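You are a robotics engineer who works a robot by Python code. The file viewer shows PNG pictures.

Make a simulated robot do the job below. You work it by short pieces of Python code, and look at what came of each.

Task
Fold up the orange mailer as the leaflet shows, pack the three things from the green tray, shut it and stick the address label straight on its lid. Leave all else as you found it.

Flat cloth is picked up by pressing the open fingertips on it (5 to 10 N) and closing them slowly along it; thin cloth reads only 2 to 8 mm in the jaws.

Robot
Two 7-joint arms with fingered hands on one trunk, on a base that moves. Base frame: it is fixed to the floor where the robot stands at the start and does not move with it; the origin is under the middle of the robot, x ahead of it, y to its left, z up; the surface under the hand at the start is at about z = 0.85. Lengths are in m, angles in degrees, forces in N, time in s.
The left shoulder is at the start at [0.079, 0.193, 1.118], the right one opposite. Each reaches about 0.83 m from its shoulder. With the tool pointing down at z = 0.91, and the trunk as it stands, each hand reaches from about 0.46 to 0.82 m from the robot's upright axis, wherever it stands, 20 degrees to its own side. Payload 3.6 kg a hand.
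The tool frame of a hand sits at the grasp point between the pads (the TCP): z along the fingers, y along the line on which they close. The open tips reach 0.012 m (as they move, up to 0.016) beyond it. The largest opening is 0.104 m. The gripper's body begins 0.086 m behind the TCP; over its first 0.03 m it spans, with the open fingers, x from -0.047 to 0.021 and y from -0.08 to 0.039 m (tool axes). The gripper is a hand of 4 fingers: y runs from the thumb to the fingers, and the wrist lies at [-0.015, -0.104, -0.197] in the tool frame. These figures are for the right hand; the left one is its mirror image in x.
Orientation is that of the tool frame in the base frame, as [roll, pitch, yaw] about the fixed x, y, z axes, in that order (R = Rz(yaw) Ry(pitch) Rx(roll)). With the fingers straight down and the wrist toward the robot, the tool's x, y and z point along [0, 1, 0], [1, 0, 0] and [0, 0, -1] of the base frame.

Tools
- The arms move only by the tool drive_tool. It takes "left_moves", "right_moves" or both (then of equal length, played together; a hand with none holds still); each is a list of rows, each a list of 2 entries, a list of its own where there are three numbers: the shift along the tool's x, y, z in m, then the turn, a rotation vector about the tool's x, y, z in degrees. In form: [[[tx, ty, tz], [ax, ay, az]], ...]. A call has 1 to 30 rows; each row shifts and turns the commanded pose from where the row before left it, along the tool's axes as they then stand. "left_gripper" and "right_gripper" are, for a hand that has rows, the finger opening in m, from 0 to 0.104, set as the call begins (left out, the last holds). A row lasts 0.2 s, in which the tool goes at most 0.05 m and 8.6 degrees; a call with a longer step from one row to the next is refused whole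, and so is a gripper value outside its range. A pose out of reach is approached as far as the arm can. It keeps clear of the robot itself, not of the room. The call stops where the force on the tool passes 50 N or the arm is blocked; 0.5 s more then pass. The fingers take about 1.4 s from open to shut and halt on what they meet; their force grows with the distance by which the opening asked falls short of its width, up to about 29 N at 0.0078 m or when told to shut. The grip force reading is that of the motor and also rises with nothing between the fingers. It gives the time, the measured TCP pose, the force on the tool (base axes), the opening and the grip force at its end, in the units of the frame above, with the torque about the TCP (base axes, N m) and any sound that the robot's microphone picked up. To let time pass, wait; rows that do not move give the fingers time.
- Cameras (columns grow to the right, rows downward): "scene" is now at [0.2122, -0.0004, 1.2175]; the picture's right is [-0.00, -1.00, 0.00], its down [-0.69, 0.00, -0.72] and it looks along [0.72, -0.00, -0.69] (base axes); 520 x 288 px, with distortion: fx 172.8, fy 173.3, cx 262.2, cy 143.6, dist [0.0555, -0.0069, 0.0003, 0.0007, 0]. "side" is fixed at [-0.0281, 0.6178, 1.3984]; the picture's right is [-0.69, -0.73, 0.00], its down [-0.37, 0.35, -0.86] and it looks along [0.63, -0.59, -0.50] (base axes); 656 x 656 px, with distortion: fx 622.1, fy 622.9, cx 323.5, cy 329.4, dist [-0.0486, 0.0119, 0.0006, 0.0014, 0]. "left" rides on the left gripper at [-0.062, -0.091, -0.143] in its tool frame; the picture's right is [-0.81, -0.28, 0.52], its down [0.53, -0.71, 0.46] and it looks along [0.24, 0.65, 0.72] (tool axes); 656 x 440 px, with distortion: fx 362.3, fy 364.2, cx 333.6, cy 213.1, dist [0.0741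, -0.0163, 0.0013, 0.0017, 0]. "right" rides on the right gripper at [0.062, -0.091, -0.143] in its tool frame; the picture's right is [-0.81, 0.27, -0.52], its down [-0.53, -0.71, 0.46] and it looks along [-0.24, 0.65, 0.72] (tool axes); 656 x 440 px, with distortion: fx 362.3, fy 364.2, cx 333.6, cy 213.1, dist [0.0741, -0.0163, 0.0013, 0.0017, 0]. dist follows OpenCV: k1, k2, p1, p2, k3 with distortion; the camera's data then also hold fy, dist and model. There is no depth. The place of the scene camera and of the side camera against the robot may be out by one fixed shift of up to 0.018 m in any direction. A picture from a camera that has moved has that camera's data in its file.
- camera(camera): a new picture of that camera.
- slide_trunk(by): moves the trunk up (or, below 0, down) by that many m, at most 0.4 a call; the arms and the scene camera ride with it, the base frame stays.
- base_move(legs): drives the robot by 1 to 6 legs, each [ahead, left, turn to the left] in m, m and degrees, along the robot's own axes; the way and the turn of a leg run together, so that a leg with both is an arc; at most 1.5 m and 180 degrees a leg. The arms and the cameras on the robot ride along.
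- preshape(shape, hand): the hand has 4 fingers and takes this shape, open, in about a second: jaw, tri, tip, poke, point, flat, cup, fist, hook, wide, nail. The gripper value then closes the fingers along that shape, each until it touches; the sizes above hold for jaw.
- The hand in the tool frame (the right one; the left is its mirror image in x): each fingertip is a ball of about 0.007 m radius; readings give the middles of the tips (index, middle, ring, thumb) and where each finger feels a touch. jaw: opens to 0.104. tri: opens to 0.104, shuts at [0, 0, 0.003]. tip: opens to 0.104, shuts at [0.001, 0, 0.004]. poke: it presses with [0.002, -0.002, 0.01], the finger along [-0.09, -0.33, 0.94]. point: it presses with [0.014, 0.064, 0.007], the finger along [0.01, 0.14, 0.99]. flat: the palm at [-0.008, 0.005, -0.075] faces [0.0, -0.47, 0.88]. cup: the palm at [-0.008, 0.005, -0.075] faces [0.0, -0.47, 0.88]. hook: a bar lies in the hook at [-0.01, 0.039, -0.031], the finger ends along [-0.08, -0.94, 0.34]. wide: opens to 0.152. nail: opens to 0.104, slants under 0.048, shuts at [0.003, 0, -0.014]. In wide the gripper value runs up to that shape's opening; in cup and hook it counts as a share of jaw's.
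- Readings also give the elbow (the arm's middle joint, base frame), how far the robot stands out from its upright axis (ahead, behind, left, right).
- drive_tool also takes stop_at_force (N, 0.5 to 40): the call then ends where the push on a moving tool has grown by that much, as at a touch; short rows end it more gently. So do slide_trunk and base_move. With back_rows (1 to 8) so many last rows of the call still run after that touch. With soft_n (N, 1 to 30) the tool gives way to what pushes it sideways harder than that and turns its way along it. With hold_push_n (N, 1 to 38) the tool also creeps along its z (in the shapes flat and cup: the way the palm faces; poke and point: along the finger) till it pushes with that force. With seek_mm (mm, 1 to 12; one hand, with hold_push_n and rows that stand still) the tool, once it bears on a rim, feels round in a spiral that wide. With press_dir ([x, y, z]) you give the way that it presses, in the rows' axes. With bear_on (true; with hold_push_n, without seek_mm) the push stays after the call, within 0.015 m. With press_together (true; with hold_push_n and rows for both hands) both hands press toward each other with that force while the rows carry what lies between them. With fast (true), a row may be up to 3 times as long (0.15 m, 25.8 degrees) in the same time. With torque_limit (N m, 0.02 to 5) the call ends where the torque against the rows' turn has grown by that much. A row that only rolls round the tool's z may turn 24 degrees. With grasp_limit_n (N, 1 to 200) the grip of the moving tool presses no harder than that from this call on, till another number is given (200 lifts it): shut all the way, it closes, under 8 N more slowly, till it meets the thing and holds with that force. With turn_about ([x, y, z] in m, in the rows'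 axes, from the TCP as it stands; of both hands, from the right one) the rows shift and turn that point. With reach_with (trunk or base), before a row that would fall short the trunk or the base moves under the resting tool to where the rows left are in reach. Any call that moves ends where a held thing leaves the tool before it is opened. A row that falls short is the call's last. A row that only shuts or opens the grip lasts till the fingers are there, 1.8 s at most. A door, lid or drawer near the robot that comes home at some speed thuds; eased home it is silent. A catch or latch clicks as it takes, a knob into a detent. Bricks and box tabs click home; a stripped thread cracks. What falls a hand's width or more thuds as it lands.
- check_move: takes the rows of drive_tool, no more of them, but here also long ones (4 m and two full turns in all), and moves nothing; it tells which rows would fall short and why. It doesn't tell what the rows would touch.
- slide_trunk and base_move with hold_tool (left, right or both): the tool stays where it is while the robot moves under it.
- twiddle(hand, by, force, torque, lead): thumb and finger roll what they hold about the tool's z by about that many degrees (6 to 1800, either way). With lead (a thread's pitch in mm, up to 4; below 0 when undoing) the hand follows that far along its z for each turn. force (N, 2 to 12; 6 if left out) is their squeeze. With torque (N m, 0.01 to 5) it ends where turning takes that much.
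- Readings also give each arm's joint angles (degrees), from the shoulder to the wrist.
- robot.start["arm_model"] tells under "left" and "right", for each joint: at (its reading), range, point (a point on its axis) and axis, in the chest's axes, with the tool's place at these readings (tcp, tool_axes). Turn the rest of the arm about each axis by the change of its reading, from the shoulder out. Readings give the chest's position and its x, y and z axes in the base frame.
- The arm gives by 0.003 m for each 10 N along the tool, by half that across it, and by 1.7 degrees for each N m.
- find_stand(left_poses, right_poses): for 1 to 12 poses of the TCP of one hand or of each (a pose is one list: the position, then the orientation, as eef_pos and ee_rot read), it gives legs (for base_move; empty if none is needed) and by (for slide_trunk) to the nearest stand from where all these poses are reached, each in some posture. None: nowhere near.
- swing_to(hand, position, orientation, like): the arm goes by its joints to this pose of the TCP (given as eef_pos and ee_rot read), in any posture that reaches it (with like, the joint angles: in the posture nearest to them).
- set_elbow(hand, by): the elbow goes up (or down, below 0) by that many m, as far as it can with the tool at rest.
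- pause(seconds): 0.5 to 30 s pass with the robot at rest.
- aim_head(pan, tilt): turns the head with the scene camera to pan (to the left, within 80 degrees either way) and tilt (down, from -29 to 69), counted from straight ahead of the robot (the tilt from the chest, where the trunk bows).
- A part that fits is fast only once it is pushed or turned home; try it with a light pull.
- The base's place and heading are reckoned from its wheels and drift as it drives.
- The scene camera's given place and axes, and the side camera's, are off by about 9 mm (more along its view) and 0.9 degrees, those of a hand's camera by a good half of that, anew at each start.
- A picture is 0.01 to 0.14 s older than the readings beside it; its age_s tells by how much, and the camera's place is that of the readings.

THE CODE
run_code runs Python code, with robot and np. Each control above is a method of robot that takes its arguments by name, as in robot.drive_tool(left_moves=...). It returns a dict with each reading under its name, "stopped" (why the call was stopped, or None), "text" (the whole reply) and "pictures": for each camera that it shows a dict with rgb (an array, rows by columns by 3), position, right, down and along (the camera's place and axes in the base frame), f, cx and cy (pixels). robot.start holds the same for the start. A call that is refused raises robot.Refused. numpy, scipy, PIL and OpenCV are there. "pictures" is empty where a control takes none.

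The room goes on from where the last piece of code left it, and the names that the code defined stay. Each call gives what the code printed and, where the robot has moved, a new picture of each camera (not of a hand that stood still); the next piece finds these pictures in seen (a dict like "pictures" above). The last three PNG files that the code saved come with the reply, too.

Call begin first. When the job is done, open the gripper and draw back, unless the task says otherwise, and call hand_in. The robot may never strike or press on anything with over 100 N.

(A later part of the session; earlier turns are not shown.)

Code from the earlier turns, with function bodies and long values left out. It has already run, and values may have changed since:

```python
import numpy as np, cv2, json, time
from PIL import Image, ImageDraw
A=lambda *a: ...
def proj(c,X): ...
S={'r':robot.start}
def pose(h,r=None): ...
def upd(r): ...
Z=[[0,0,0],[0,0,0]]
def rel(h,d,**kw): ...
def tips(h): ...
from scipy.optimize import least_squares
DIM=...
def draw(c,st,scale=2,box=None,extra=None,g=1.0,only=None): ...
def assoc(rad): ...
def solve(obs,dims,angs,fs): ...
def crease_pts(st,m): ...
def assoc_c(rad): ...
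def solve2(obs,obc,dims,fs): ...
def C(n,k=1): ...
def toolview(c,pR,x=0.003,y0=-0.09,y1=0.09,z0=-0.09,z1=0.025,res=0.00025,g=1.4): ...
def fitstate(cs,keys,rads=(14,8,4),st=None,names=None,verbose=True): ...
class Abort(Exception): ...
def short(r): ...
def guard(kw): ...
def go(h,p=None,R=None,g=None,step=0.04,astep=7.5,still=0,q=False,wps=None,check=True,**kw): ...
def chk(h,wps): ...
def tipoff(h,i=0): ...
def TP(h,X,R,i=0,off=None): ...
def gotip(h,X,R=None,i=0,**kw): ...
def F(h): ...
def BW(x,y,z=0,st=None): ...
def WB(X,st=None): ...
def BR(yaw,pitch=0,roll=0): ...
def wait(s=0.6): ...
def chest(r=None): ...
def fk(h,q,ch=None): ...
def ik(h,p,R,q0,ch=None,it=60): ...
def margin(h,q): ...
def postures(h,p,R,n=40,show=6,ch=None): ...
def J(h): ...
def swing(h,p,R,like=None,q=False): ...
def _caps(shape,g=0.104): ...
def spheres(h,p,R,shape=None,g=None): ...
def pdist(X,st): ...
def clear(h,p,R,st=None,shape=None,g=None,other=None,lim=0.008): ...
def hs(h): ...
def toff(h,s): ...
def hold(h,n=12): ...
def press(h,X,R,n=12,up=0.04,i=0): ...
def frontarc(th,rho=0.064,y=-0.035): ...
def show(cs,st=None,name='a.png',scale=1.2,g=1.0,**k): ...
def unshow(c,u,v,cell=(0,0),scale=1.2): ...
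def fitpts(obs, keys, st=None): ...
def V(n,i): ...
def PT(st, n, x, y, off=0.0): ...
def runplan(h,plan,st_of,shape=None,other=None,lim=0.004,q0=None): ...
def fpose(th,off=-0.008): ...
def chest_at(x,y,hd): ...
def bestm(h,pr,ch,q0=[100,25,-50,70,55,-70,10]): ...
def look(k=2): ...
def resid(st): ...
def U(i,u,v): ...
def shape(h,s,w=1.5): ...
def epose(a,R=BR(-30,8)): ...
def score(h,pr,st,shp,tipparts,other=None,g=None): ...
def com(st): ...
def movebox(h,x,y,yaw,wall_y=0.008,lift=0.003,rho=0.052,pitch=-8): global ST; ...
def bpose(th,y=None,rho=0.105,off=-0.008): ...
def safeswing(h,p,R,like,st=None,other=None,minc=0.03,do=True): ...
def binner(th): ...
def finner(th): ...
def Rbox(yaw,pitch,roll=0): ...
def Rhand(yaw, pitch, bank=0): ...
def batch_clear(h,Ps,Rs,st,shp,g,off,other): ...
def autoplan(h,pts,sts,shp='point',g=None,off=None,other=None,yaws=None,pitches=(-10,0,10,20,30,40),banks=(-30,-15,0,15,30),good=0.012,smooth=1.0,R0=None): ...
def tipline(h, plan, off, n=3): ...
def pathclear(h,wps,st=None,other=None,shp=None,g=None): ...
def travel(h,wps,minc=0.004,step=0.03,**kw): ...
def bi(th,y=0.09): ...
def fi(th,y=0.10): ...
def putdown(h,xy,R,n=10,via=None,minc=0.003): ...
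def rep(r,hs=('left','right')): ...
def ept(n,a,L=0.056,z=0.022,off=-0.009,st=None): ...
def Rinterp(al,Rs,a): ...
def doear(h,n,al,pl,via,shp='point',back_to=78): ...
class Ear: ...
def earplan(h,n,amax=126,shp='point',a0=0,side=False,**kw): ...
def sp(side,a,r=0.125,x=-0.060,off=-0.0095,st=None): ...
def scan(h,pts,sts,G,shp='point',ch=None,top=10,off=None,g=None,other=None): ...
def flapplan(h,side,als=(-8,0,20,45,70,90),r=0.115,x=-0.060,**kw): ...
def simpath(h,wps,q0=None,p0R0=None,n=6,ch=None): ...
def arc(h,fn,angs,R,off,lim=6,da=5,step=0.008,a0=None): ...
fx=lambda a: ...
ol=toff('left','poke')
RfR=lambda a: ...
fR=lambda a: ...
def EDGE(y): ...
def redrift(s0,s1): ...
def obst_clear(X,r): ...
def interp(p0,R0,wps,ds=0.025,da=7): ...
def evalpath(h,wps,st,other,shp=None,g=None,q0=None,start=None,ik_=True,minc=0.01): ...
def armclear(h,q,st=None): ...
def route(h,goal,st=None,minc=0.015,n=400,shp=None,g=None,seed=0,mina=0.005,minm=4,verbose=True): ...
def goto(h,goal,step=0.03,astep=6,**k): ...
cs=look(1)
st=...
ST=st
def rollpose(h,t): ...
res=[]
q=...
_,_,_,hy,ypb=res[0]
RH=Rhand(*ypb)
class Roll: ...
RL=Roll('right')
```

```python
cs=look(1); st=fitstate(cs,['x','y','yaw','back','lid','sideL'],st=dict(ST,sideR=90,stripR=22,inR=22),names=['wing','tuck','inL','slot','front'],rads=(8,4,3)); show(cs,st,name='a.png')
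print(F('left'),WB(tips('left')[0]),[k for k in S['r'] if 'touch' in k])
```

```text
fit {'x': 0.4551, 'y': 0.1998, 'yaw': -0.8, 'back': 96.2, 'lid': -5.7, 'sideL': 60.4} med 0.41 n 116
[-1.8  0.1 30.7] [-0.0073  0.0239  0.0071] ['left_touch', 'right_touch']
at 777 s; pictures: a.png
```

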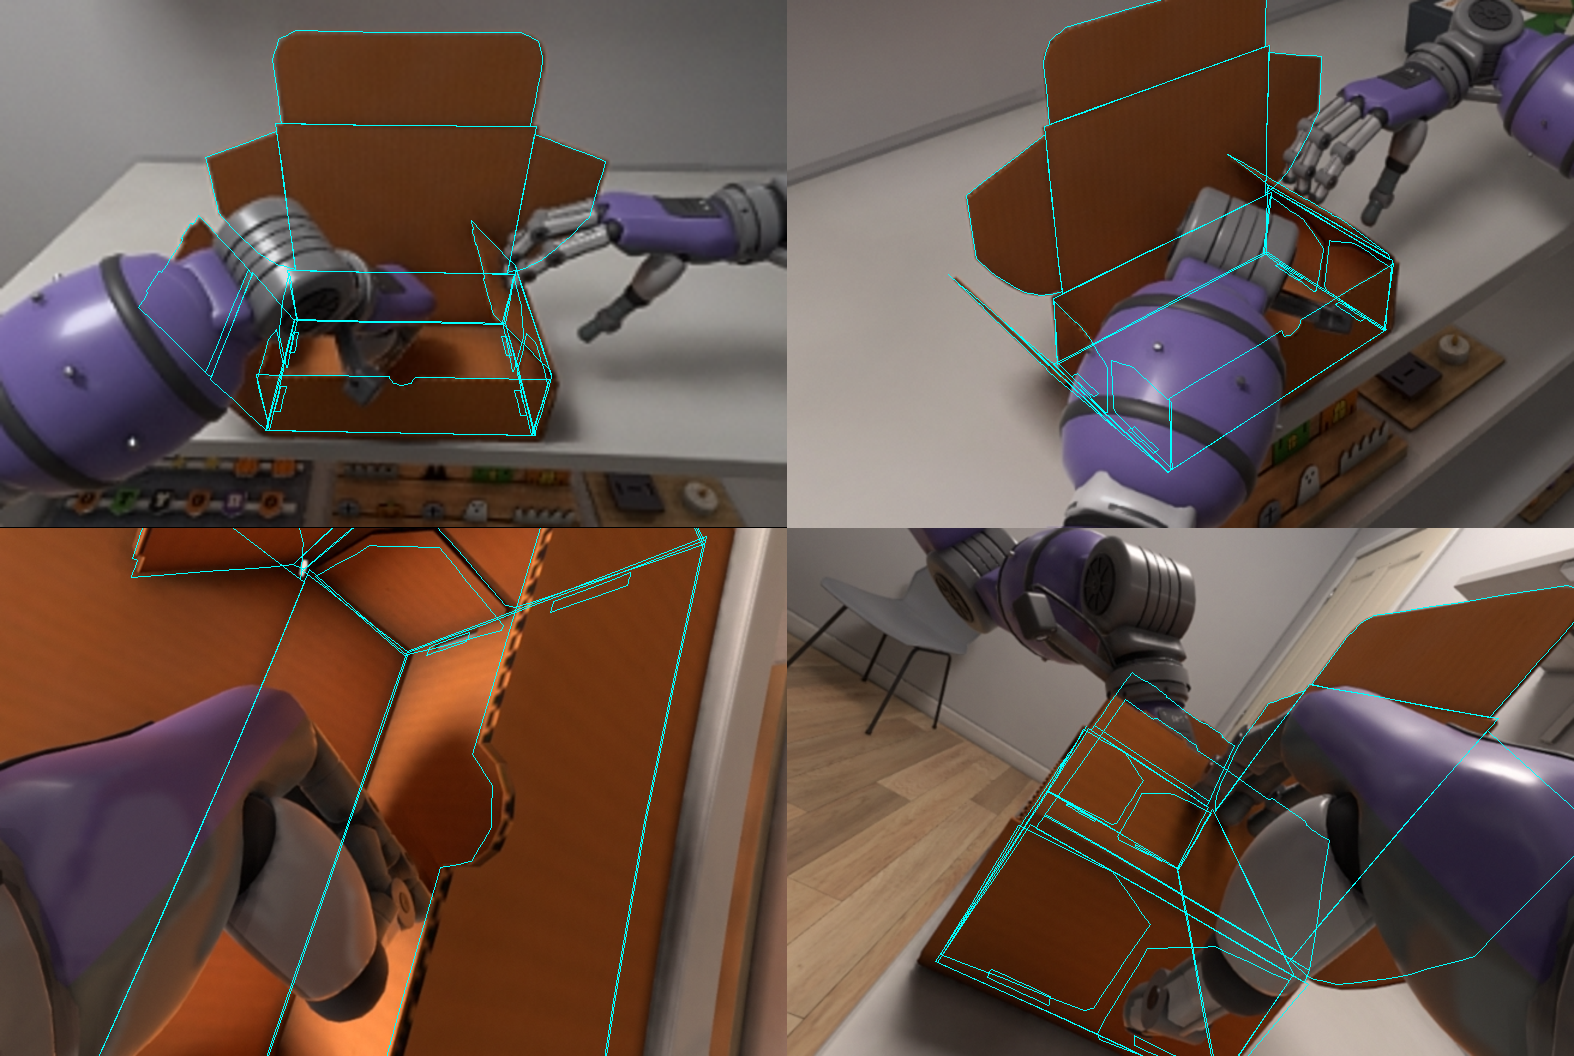

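```python
print(S['r']['left_touch'],S['r']['right_touch'],S['r']['left_fingertips'],pose('left')[0])
st2=dict(st,back=91,lid=0,front=90)
a=draw(cs[3],None,scale=2.2,box=(60,110,460,440),g=1.5); b=draw(cs[2],None,scale=2.2,box=(90,0,656,330),g=1.3)
im=Image.new('RGB',(a.width+b.width,a.height)); im.paste(a,(0,0)); im.paste(b,(a.width,0)); im.save('b.png'); print(a.size,b.size)
```

```text
[[-0.007, -0.0118, 0.0022], None, None, None] [None, [-0.0082, 0.049, 0.0116], None, None] [[-0.0049, -0.0136, -0.0023], [0.0083, -0.0041, -0.047], [0.025, -0.0067, -0.0551], [-0.0066, -0.0039, -0.0406]] [0.4631 0.213  0.859 ]
(880, 726) (1245, 726)
at 777 s; pictures: none, as the robot has not moved
```

```python
a.save('b1.png'); b.save('b2.png')
```

```text
at 777 s; pictures: b1.png, b2.png
```

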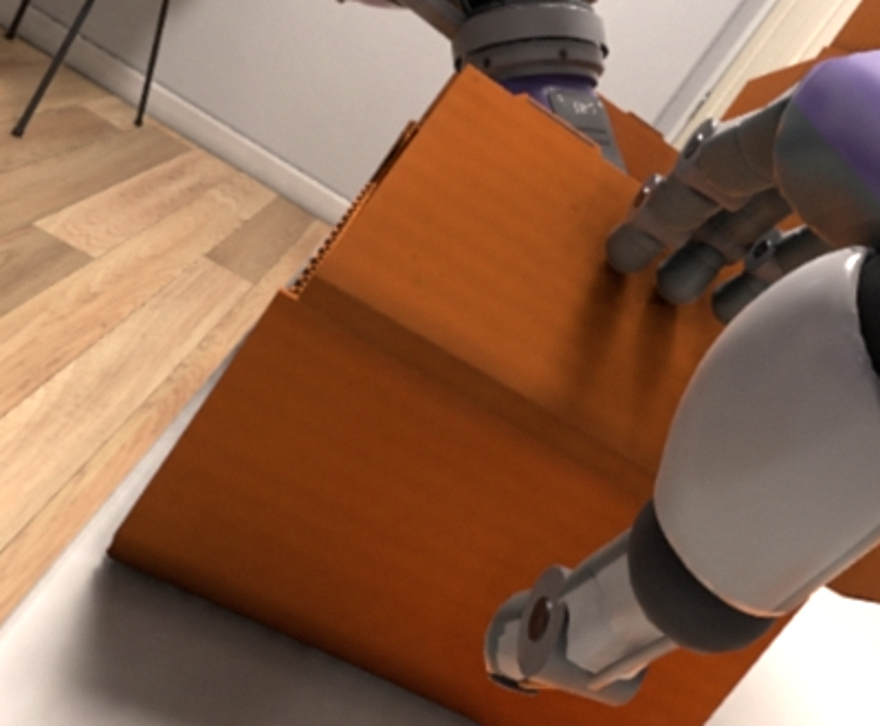

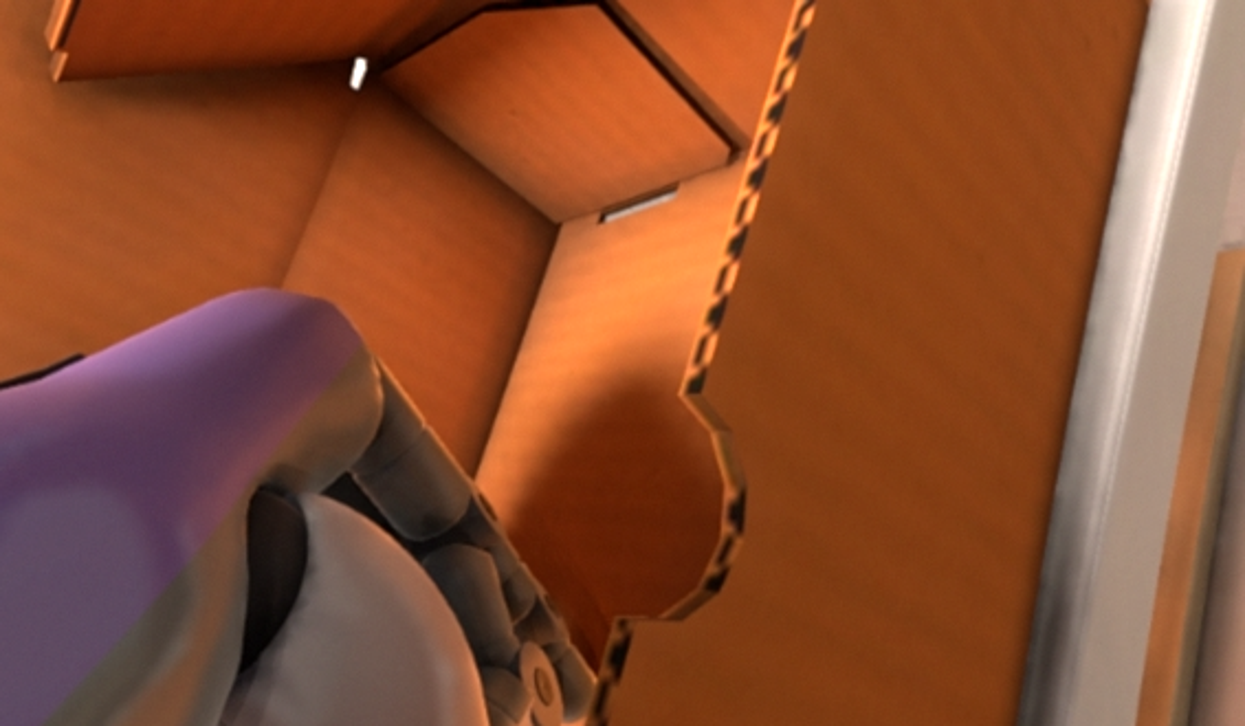

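```python
def fitbox(obs,keys=('x','y','yaw'),st=None):
    st=dict(st or ST); x0=np.array([st[k] for k in keys]); sc=np.array([0.01 if k in 'xyz' else 5 for k in keys])
    def f(x):
        s2=dict(st); s2.update(zip(keys,x)); return np.concatenate([proj(c,BW(*P,st=s2))[0]-A(uv) for c,P,uv in obs]+[(x-x0)/sc*0.3])
    s=least_squares(f,x0,x_scale=sc); st.update(zip(keys,map(float,s.x))); print({k:round(st[k],4) for k in keys},s.fun[:2*len(obs)].round(1)); return st
obs=[(cs[3],(-0.0775,-0.1215,-0.0015),(110,360.9)),(cs[3],(-0.0765,-0.122,0.0745),(60+281/2.2,110+291/2.2)),(cs[2],(0.0755,-0.116,0.0015),(344.5,100.9)),(cs[2],(0.0548,-0.1117,0.0015),(90+604/2.2,222/2.2)),(cs[2],(0.0239,-0.1117,0.0015),(90+677/2.2,197/2.2)),
 (cs[2],(-0.077,-0.0104,0.074),(90+692/2.2,393/2.2)),(cs[2],(-0.077,0.0104,0.074),(90+622/2.2,621/2.2))]
st3=fitbox(obs,st=st2); show(cs,dict(st3,sideR=90,stripR=21,inR=21),name='a.png')
```

```text
{'x': 0.4501, 'y': 0.198, 'yaw': -1.4713} [-2.7 -0.1  1.8  0.1 -0.6 -0.2 -3.  -1.6 -1.5 -2.2 -1.   4.7  2.6 -2.7]
at 777 s; pictures: a.png
```

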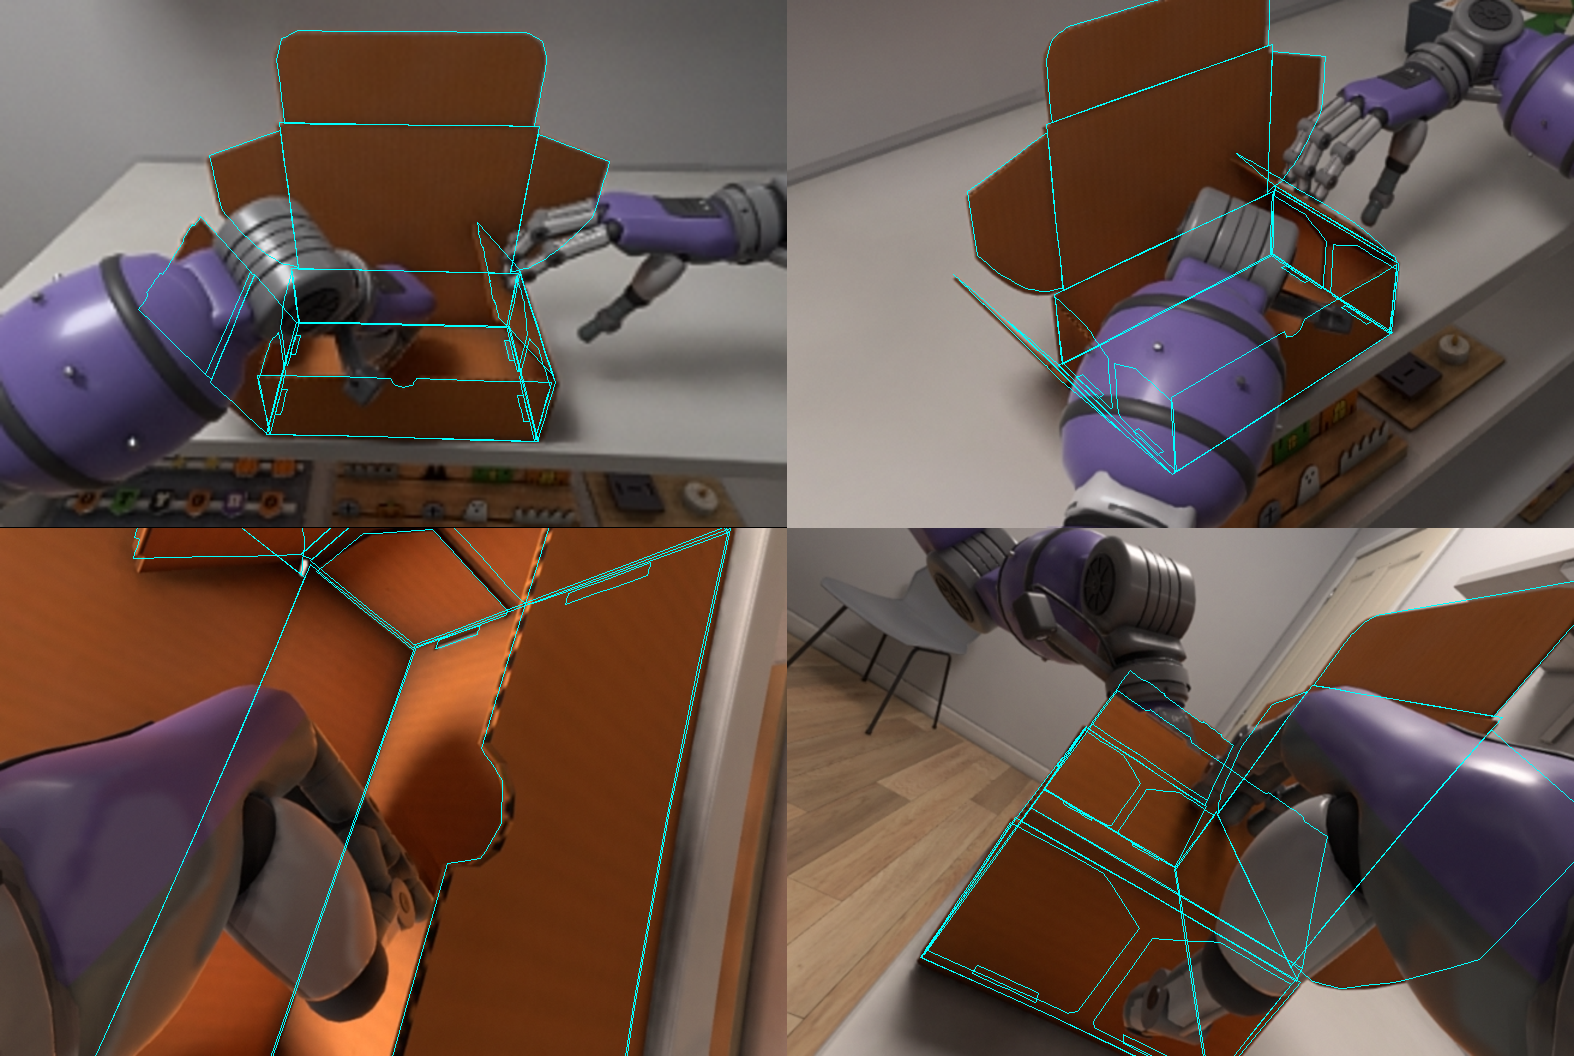

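```python
ST=dict(st3,x=0.4505,y=0.1985,yaw=-1.3)
RL.to([60,75,88,100],lim=7)
print(S['r']['right_touch'],F('left'),S['r']['left_fingertips'][0])
cs=look(1); show(cs,dict(ST,sideR=90,stripR=50,inR=50),name='a.png',only=['sideR','stripR','inR','floor','wingR','tuck'])
```

```text
60 [-0.4 -2.1  1.2] w 0.0774 g 0.0 
75 [-0.4 -1.4  1.6] w 0.0702 g 0.1 
88 [-0.1 -1.   1.8] w 0.0633 g 0.1 
100 [-0.2 -1.1  3. ] w 0.0531 g 0.8 
[[0.007, 0.0304, 0.0083], [-0.0133, 0.033, 0.0111], [-0.0282, 0.0281, 0.0069], [0.0006, -0.0279, 0.0078]] [-0.5  0.9 29.8] [-0.0053, -0.0123, -0.0045]
at 783 s; pictures: scene, right, side, a.png
```

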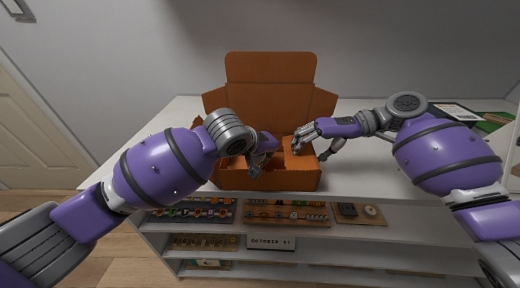

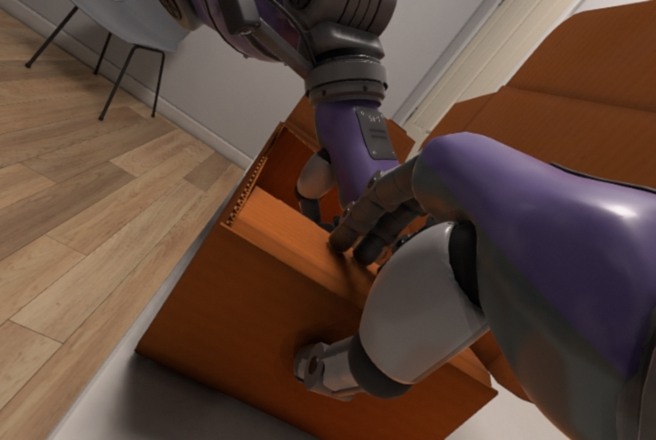

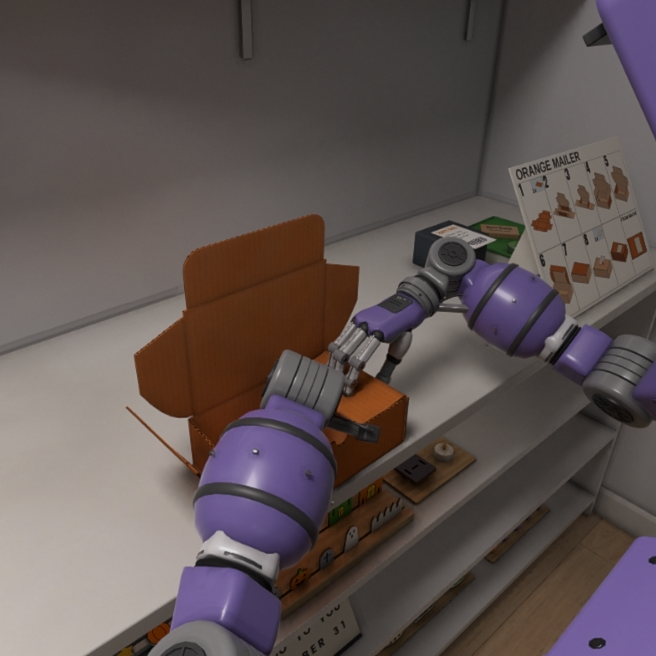

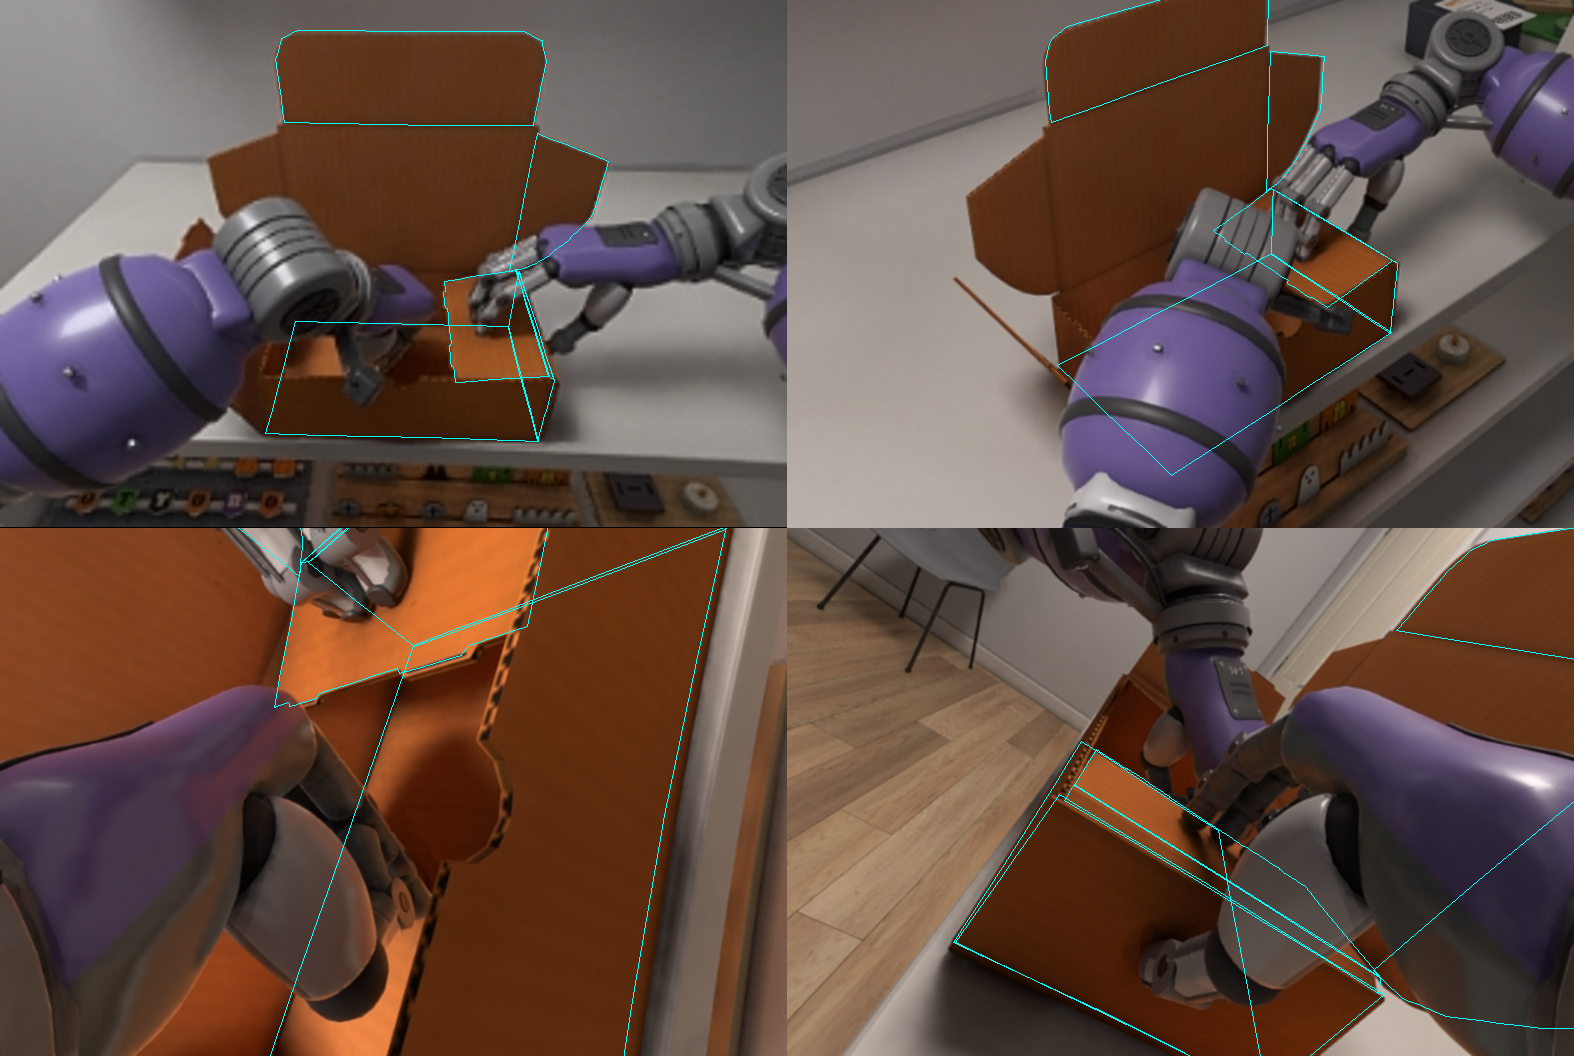

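```python
RL.to([110,120,130,140,150,160],lim=9)
print(S['r']['right_touch'],F('left'),S['r']['left_fingertips'][0])
cs=look(1); show(cs,dict(ST,sideR=90,stripR=80,inR=80),name='a.png',only=['sideR','stripR','inR','floor','wingR','tuck'])
```

```text
110 [ 0.3 -0.7  2.8] w 0.0539 g 0.1 
120 [-0.  -1.8  1.9] w 0.047 g 1.1 
130 [-0.3 -1.6  2.8] w 0.0429 g 1.0 
140 [ 0.9 -1.4  2.9] w 0.0365 g 0.8 
150 [-0.1 -3.4  3.2] w 0.0335 g 0.7 
160 [-0.6 -3.4  4. ] w 0.0282 g 4.7 
[[0.0056, 0.0144, 0.0045], None, [-0.0277, 0.0138, 0.001], [-0.0005, -0.0119, 0.0038]] [-0.1  0.6 30.2] [-0.0047, -0.0123, -0.0033]
at 793 s; pictures: scene, right, side, a.png
```

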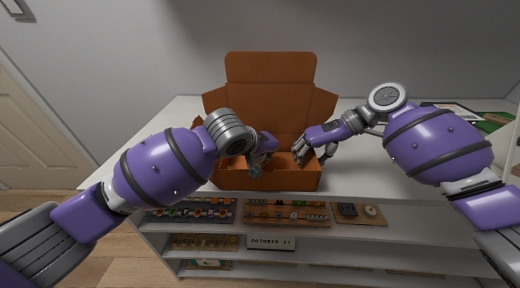

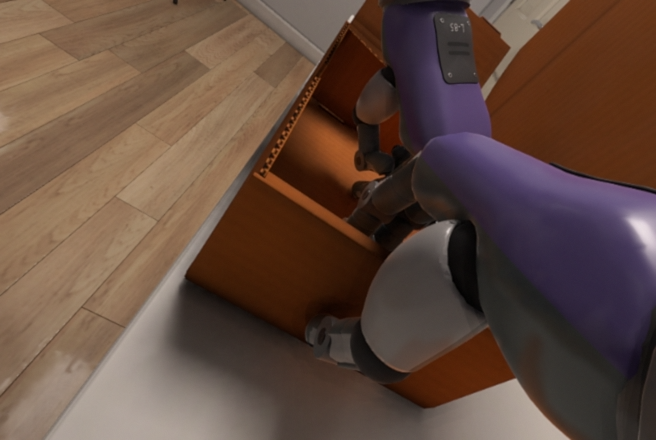

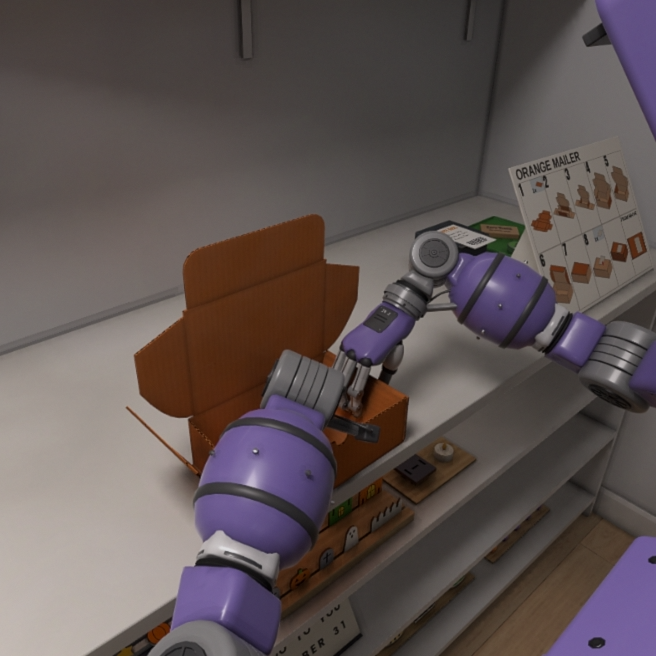

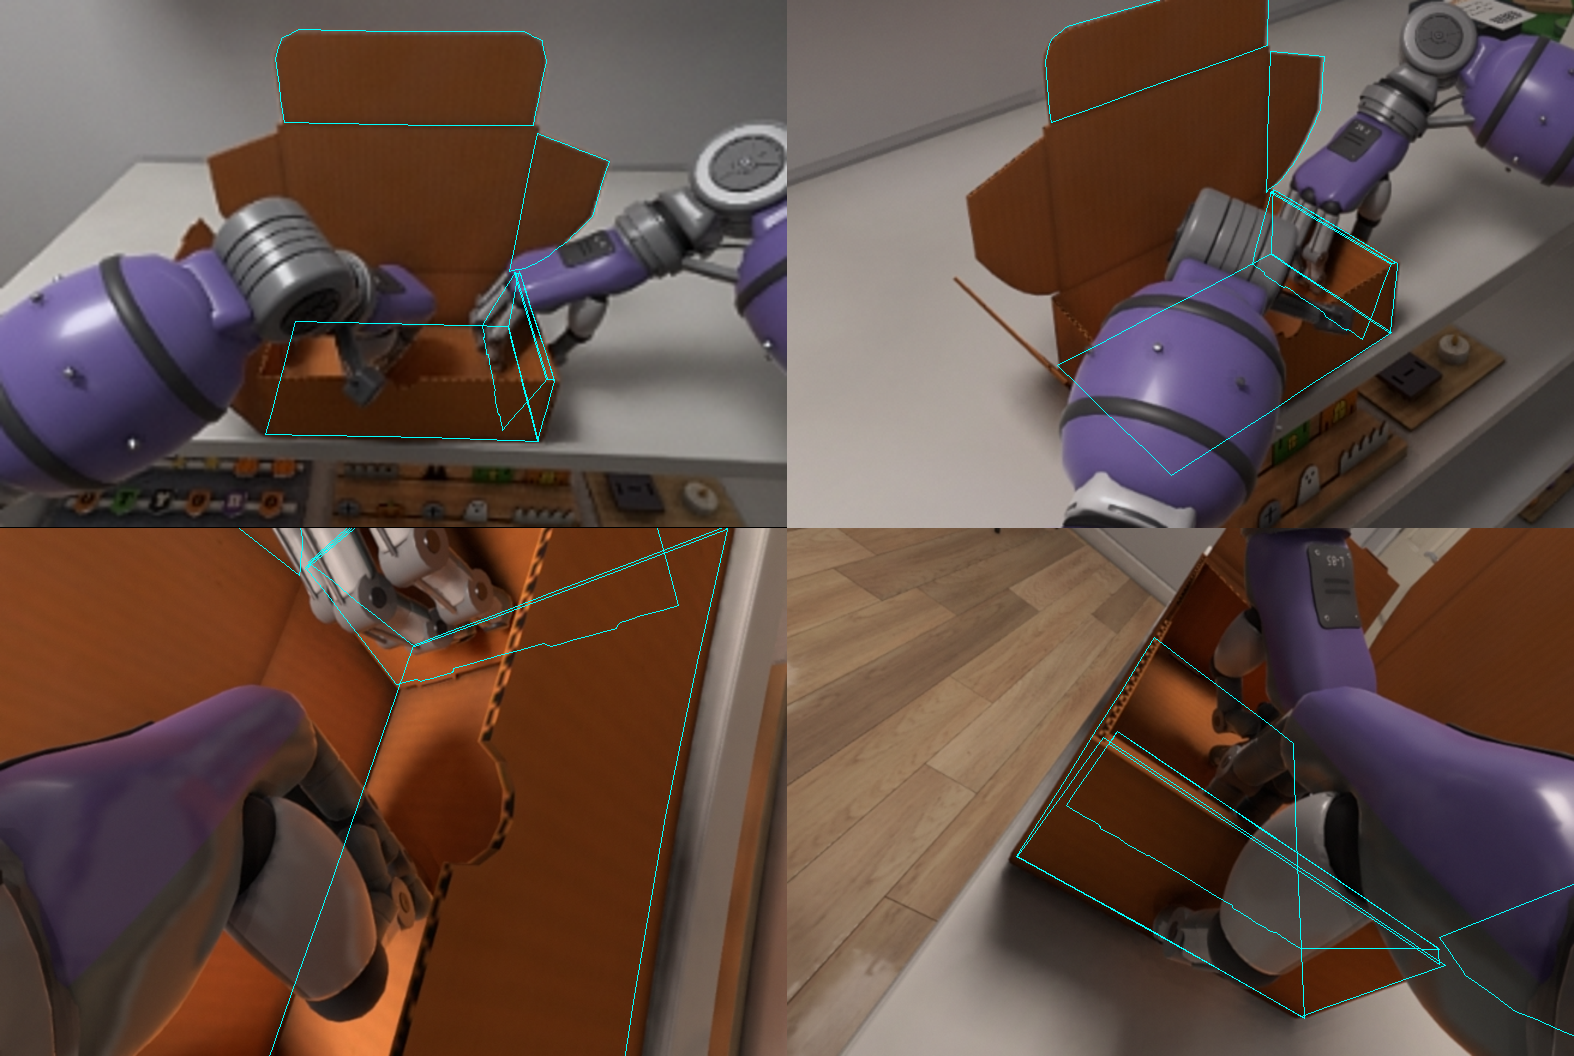

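```python
def sounds(r): return {k:r[k] for k in r if 'sound' in k or 'heard' in k or 'click' in str(r[k])[:2000] and k not in('text','pictures')}
ST=dict(ST,y=ST['y']-0.001)
for t in (168,175,180):
    p,R,g,_,_=rollpose('right',t)
    r=go('right',p,R,g=g-(0.002 if t==180 else 0),step=0.003,astep=2,still=4,q=True,grasp_limit_n=20)
    print(t,round(g,4),r['right_gripper_width'],r['right_grip_force'],r['right_wrist_force'],sounds(r))
print(r['text'][-600:])
cs=look(1); show(cs,dict(ST,sideR=90,stripR=90,inR=90),name='a.png',only=['sideR','stripR','inR','floor','wingR','tuck'])
```

```text
168 0.02 0.0228 10.9 [-0.2, 0.8, 4.2] {}
175 0.014 0.0212 20.1 [-1.2, 7.1, 10.4] {}
180 0.0096 0.0219 19.4 [0.3, 15.2, 15.3] {}
003, -0.013, 0.0029]]
right_touch: [[0.006, 0.0168, 0.0048], [-0.0108, 0.0151, 0.0048], [-0.0281, 0.016, 0.0006], [0.0002, -0.0077, 0.0017]]
right_joint angles: [88.8, 29.7, -36.7, 72.6, 88.5, -90.3, -60.3]
right_elbow: [0.1847, -0.1212, 0.9828]
right joints allow a turn about the tool's z of: [130.0, -60.0]
trunk travel left (down, up): [-0.348, 0.188]
robot x, y, heading: [-0.138, 0.2103, 0.0]
stands out: [0.647, 0.276, 0.373, 0.407]
chest position: [-0.0822, 0.2132, 1.1271]
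chest axes: [[0.8524, -0.0023, -0.5229], [0.0019, 1.0, -0.0014], [0.5229, 0.0002, 0.8524]]
head pan, tilt: [0.0, 38.1]
at 798 s; pictures: scene, right, side, a.png
```

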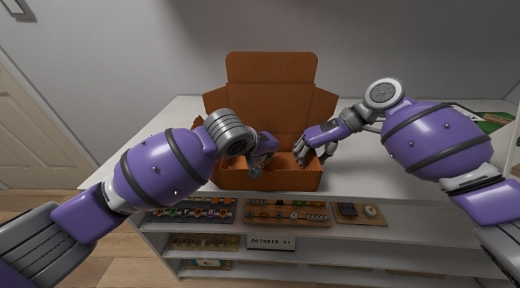

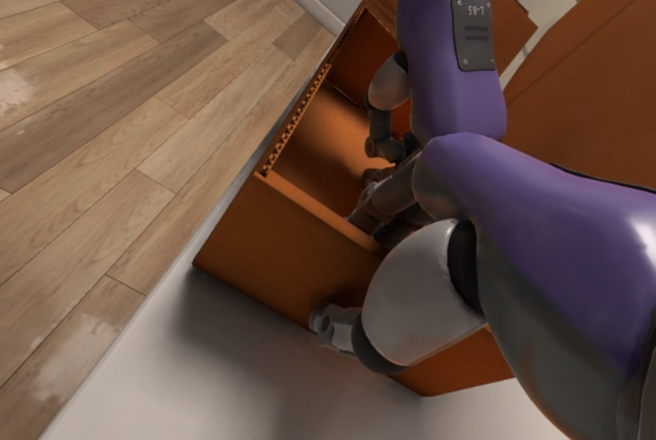

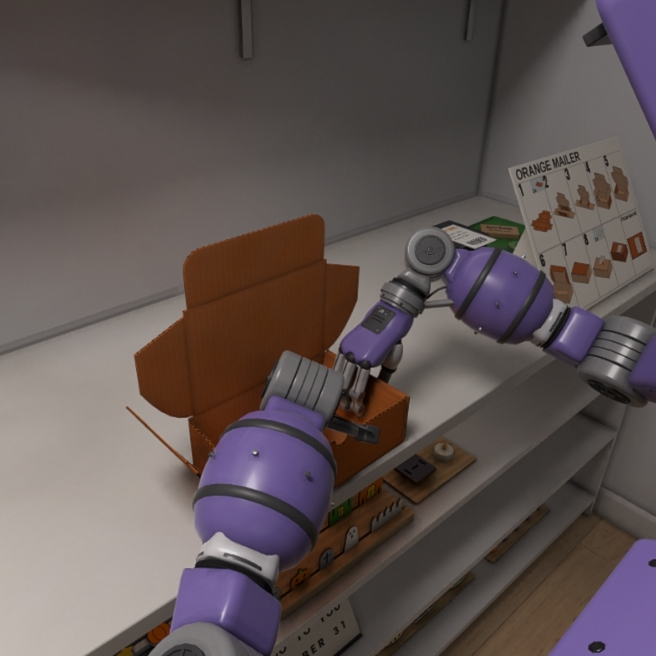

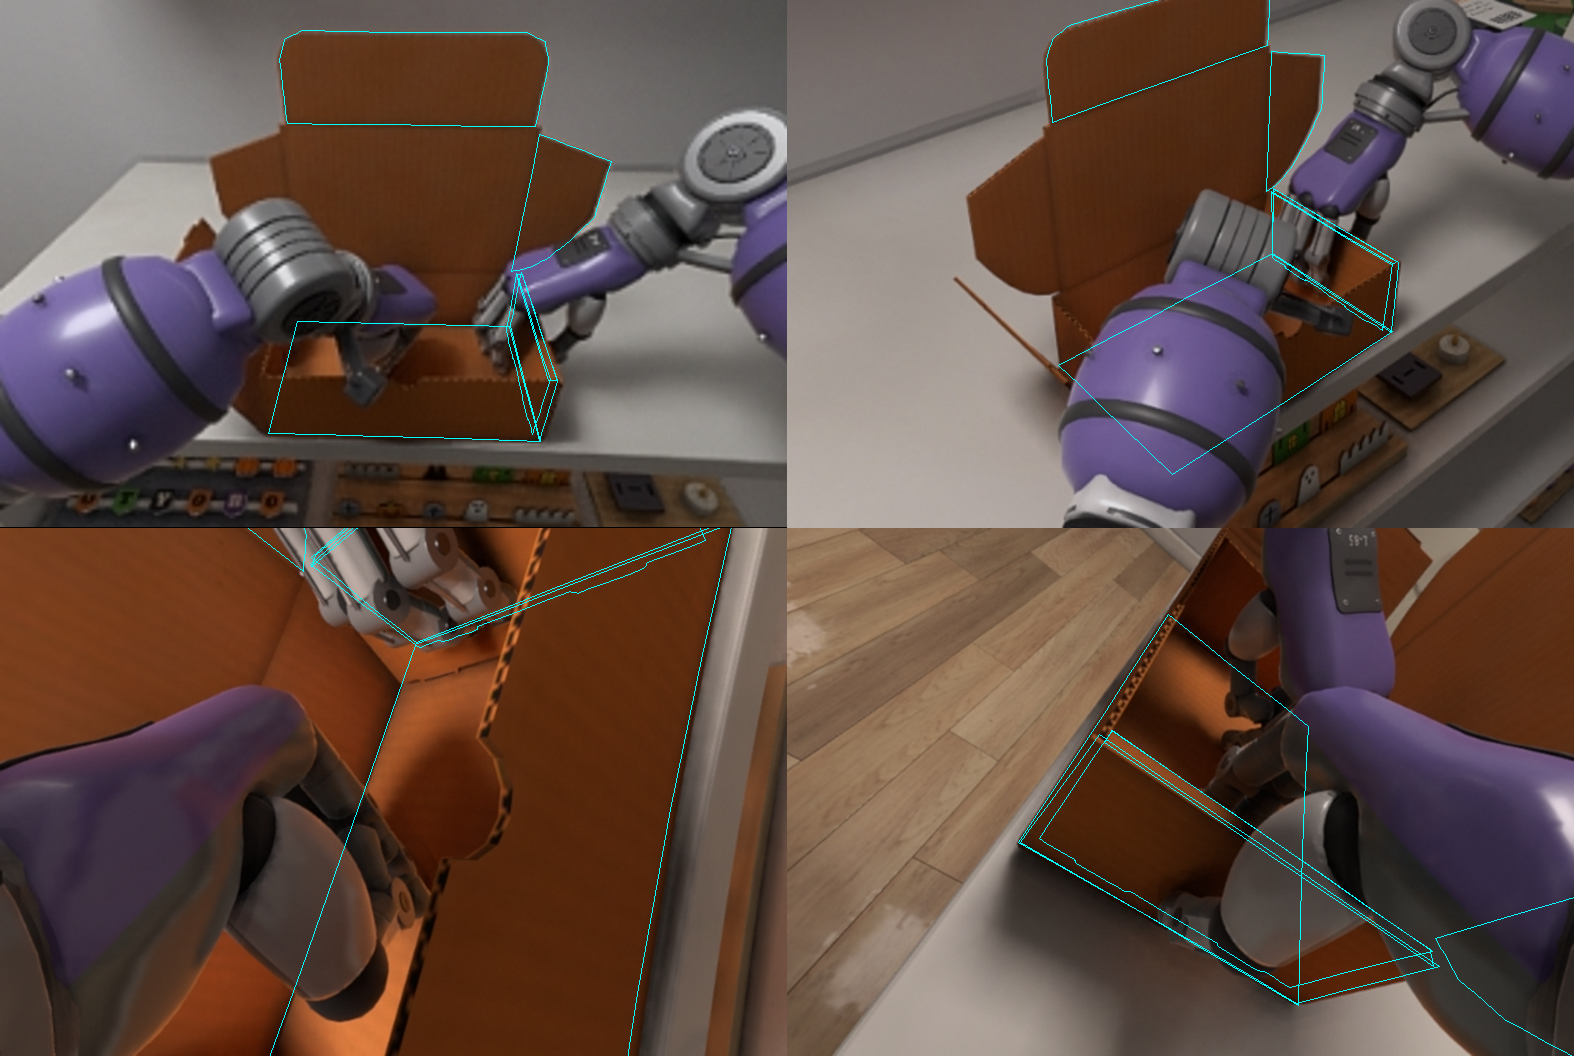

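```python
r=rel('right',(0,0.0025,0.0035),step=0.002,still=3)
print(r['right_mean force'] if 'right_mean force' in r else '',WB(tips('right')))
c=C('left',4); draw(c,None,scale=5,box=(280,40,460,180),g=1.6).save('b1.png')
c=C('right',4); draw(c,None,scale=3,box=(170,120,470,420),g=1.8).save('b2.png')
```

```text
right [0.4362, 0.083, 0.8819] [174.9, 0.3, 179.1] F [-1.8, 11.1, 10.6] w 0.0219 g 20.0 [[0.0063, 0.0164, 0.0045], [-0.0111, 0.0161, 0.005], [-0.0279, 0.016, 0.0006], [0.0, -0.0076, 0.0018]]
[-2.09, 11.15, 10.25] [[-0.018  -0.0935  0.0289]
 [-0.001  -0.0937  0.0273]
 [ 0.016  -0.0948  0.0319]
 [-0.0119 -0.1275  0.0264]]
at 799 s; pictures: scene, side, b1.png, b2.png
```

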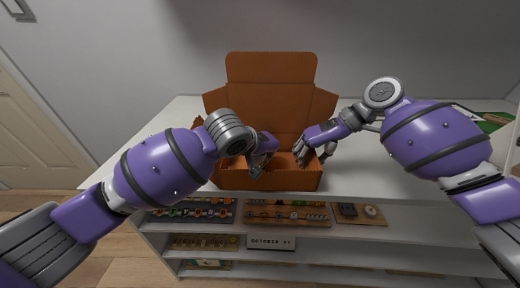

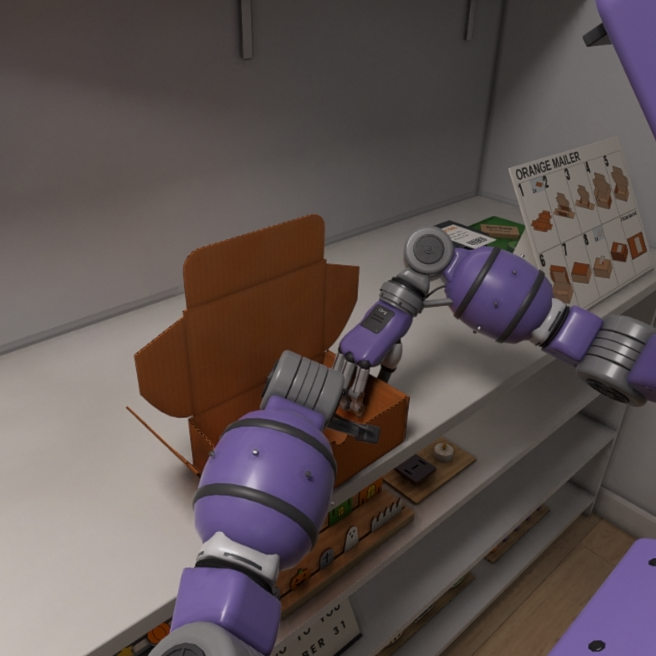

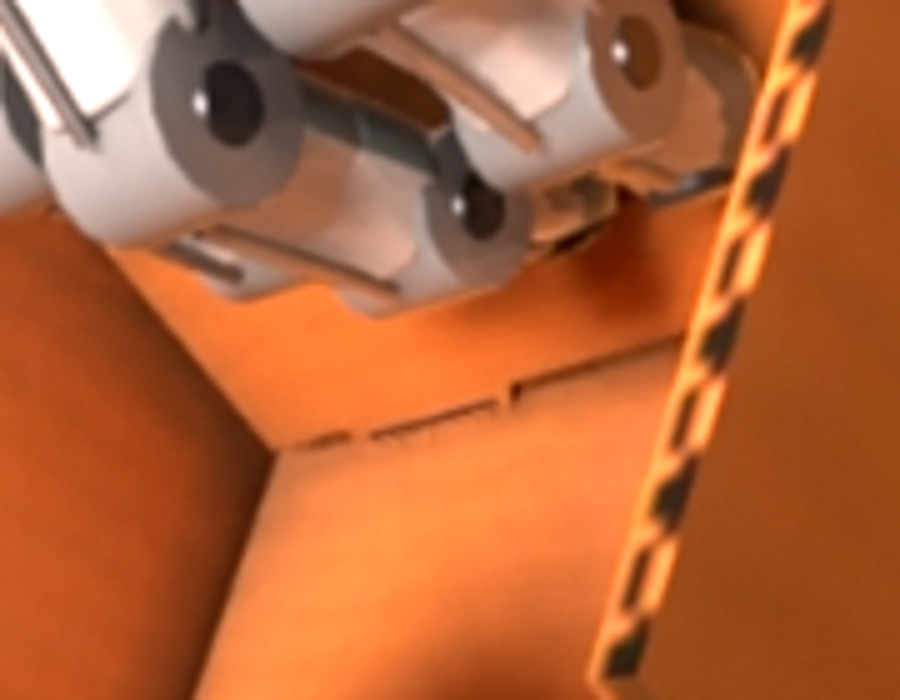

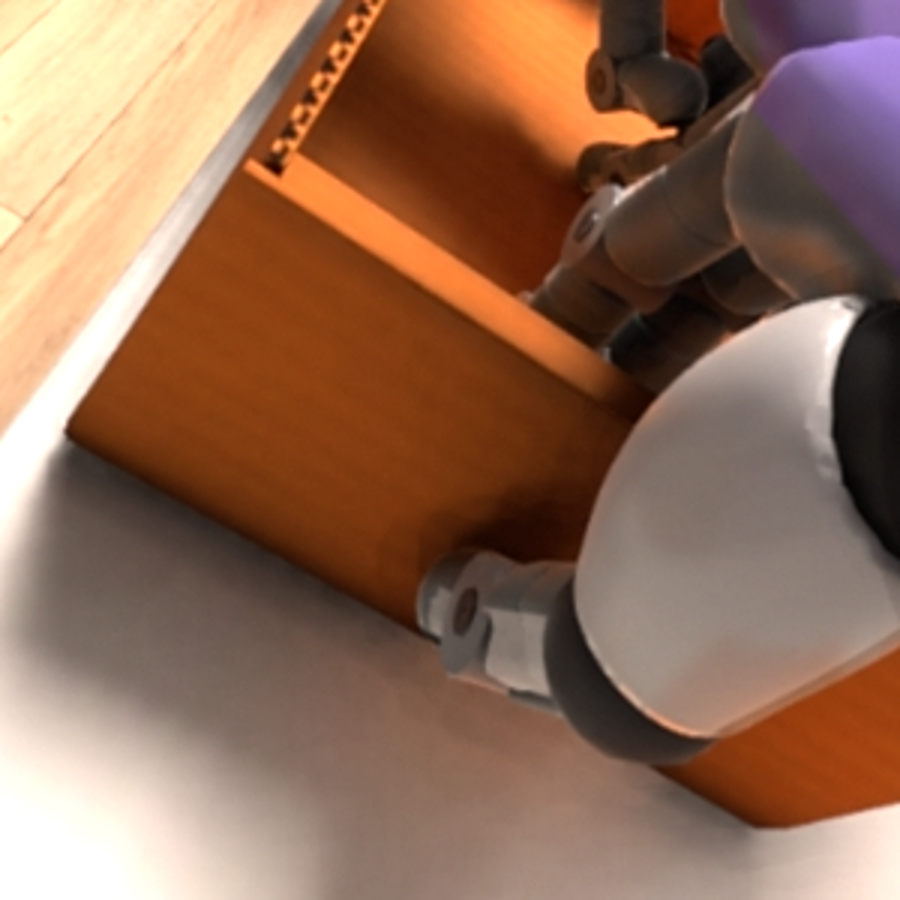

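```python
def st_(h,r): print('w',r[h+'_gripper_width'],'g',r[h+'_grip_force'],'F',A(r.get(h+'_mean force',r[h+'_wrist_force'])).round(1),sounds(r))
def raw(h,dw=(0,0,0),rw=(0,0,0),n=2,still=3,g=None,**kw):
    # shift/turn given in base axes, applied to the COMMANDED pose
    R=pose(h)[1]; row=[(R.T@A(dw)/n).tolist(),(R.T@A(rw)/n).tolist()]; a={h+'_moves':[row]*n+[Z]*still}
    if g is not None: a[h+'_gripper']=g
    r=upd(robot.drive_tool(**a,**kw)); st_(h,r); return r
for i in range(4):
    f=F('right'); 
    if np.linalg.norm(f)<2.5: break
    raw('right',np.clip(f*0.0004,-0.004,0.004))
print(WB(tips('right')))
raw('right',g=0.0,n=1,still=5,grasp_limit_n=200)
```

```text
w 0.0211 g 20.2 F [-0.   5.4  5.1] {}
w 0.0205 g 20.0 F [-0.2  2.7  2.2] {}
w 0.0204 g 20.5 F [-0.8  1.4  2.5] {}
w 0.0205 g 19.8 F [ 1.   0.5 -0. ] {}
[[-0.0171 -0.0934  0.0291]
 [-0.0015 -0.0928  0.0295]
 [ 0.0149 -0.0923  0.0332]
 [-0.0125 -0.1259  0.0293]]
w 0.0178 g 28.4 F [ 2.  -1.6  0.1] {}
at 805 s; pictures: scene, right, side
```

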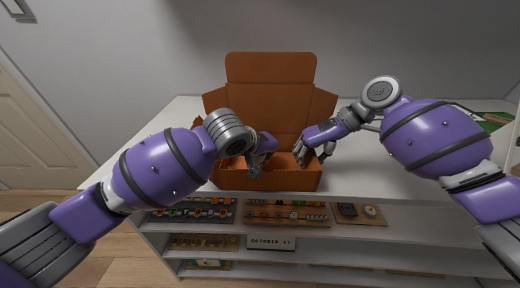

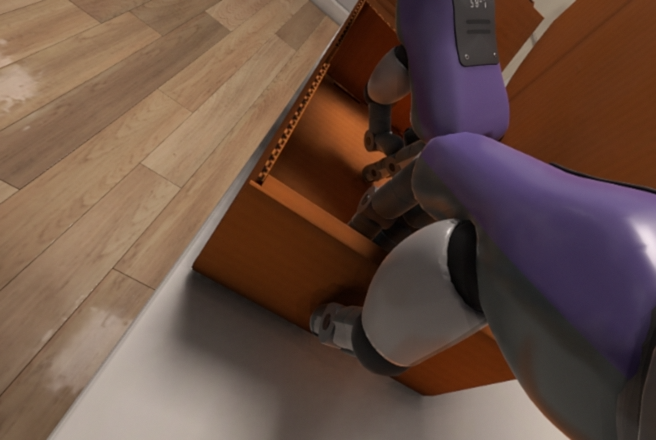

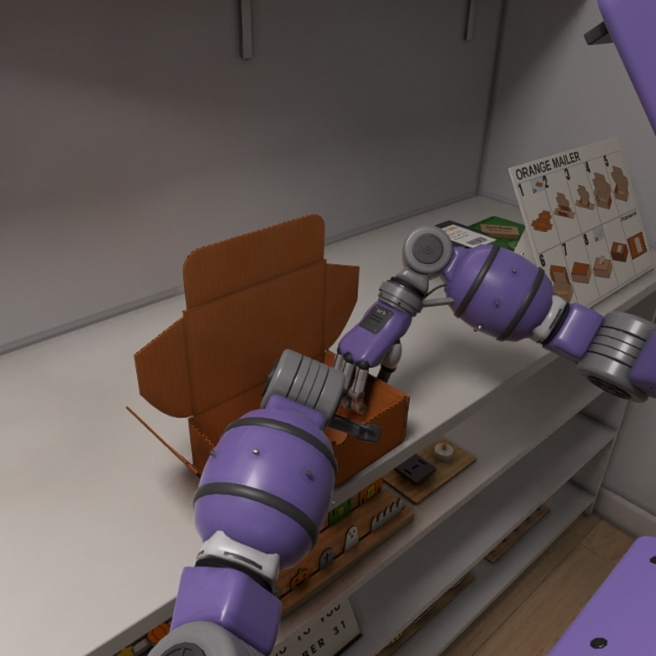

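```python
for i in range(3):
    r=raw('right',(0,0,0.001),(3,0,0),n=3)
    if sounds(r) or r['right_gripper_width']<0.011: break
print(r['right_moment'],WB(tips('right')))
c=C('left',4); draw(c,None,scale=5,box=(280,40,460,180),g=1.6).save('b1.png')
c=C('right',4); draw(c,None,scale=3,box=(170,120,470,420),g=1.8).save('b2.png')
```

```text
w 0.017 g 28.8 F [ 1.8 -6.3 -0.1] {}
w 0.0148 g 29.5 F [ 4.5 -8.1 -0.1] {}
w 0.0133 g 29.4 F [  3.6 -10.3  -1.8] {}
[-0.03, -0.02, 0.05] [[-0.0177 -0.1058  0.0309]
 [-0.0006 -0.104   0.0318]
 [ 0.0155 -0.1044  0.0336]
 [-0.0126 -0.1245  0.0296]]
at 810 s; pictures: scene, right, left, side, b1.png, b2.png
```

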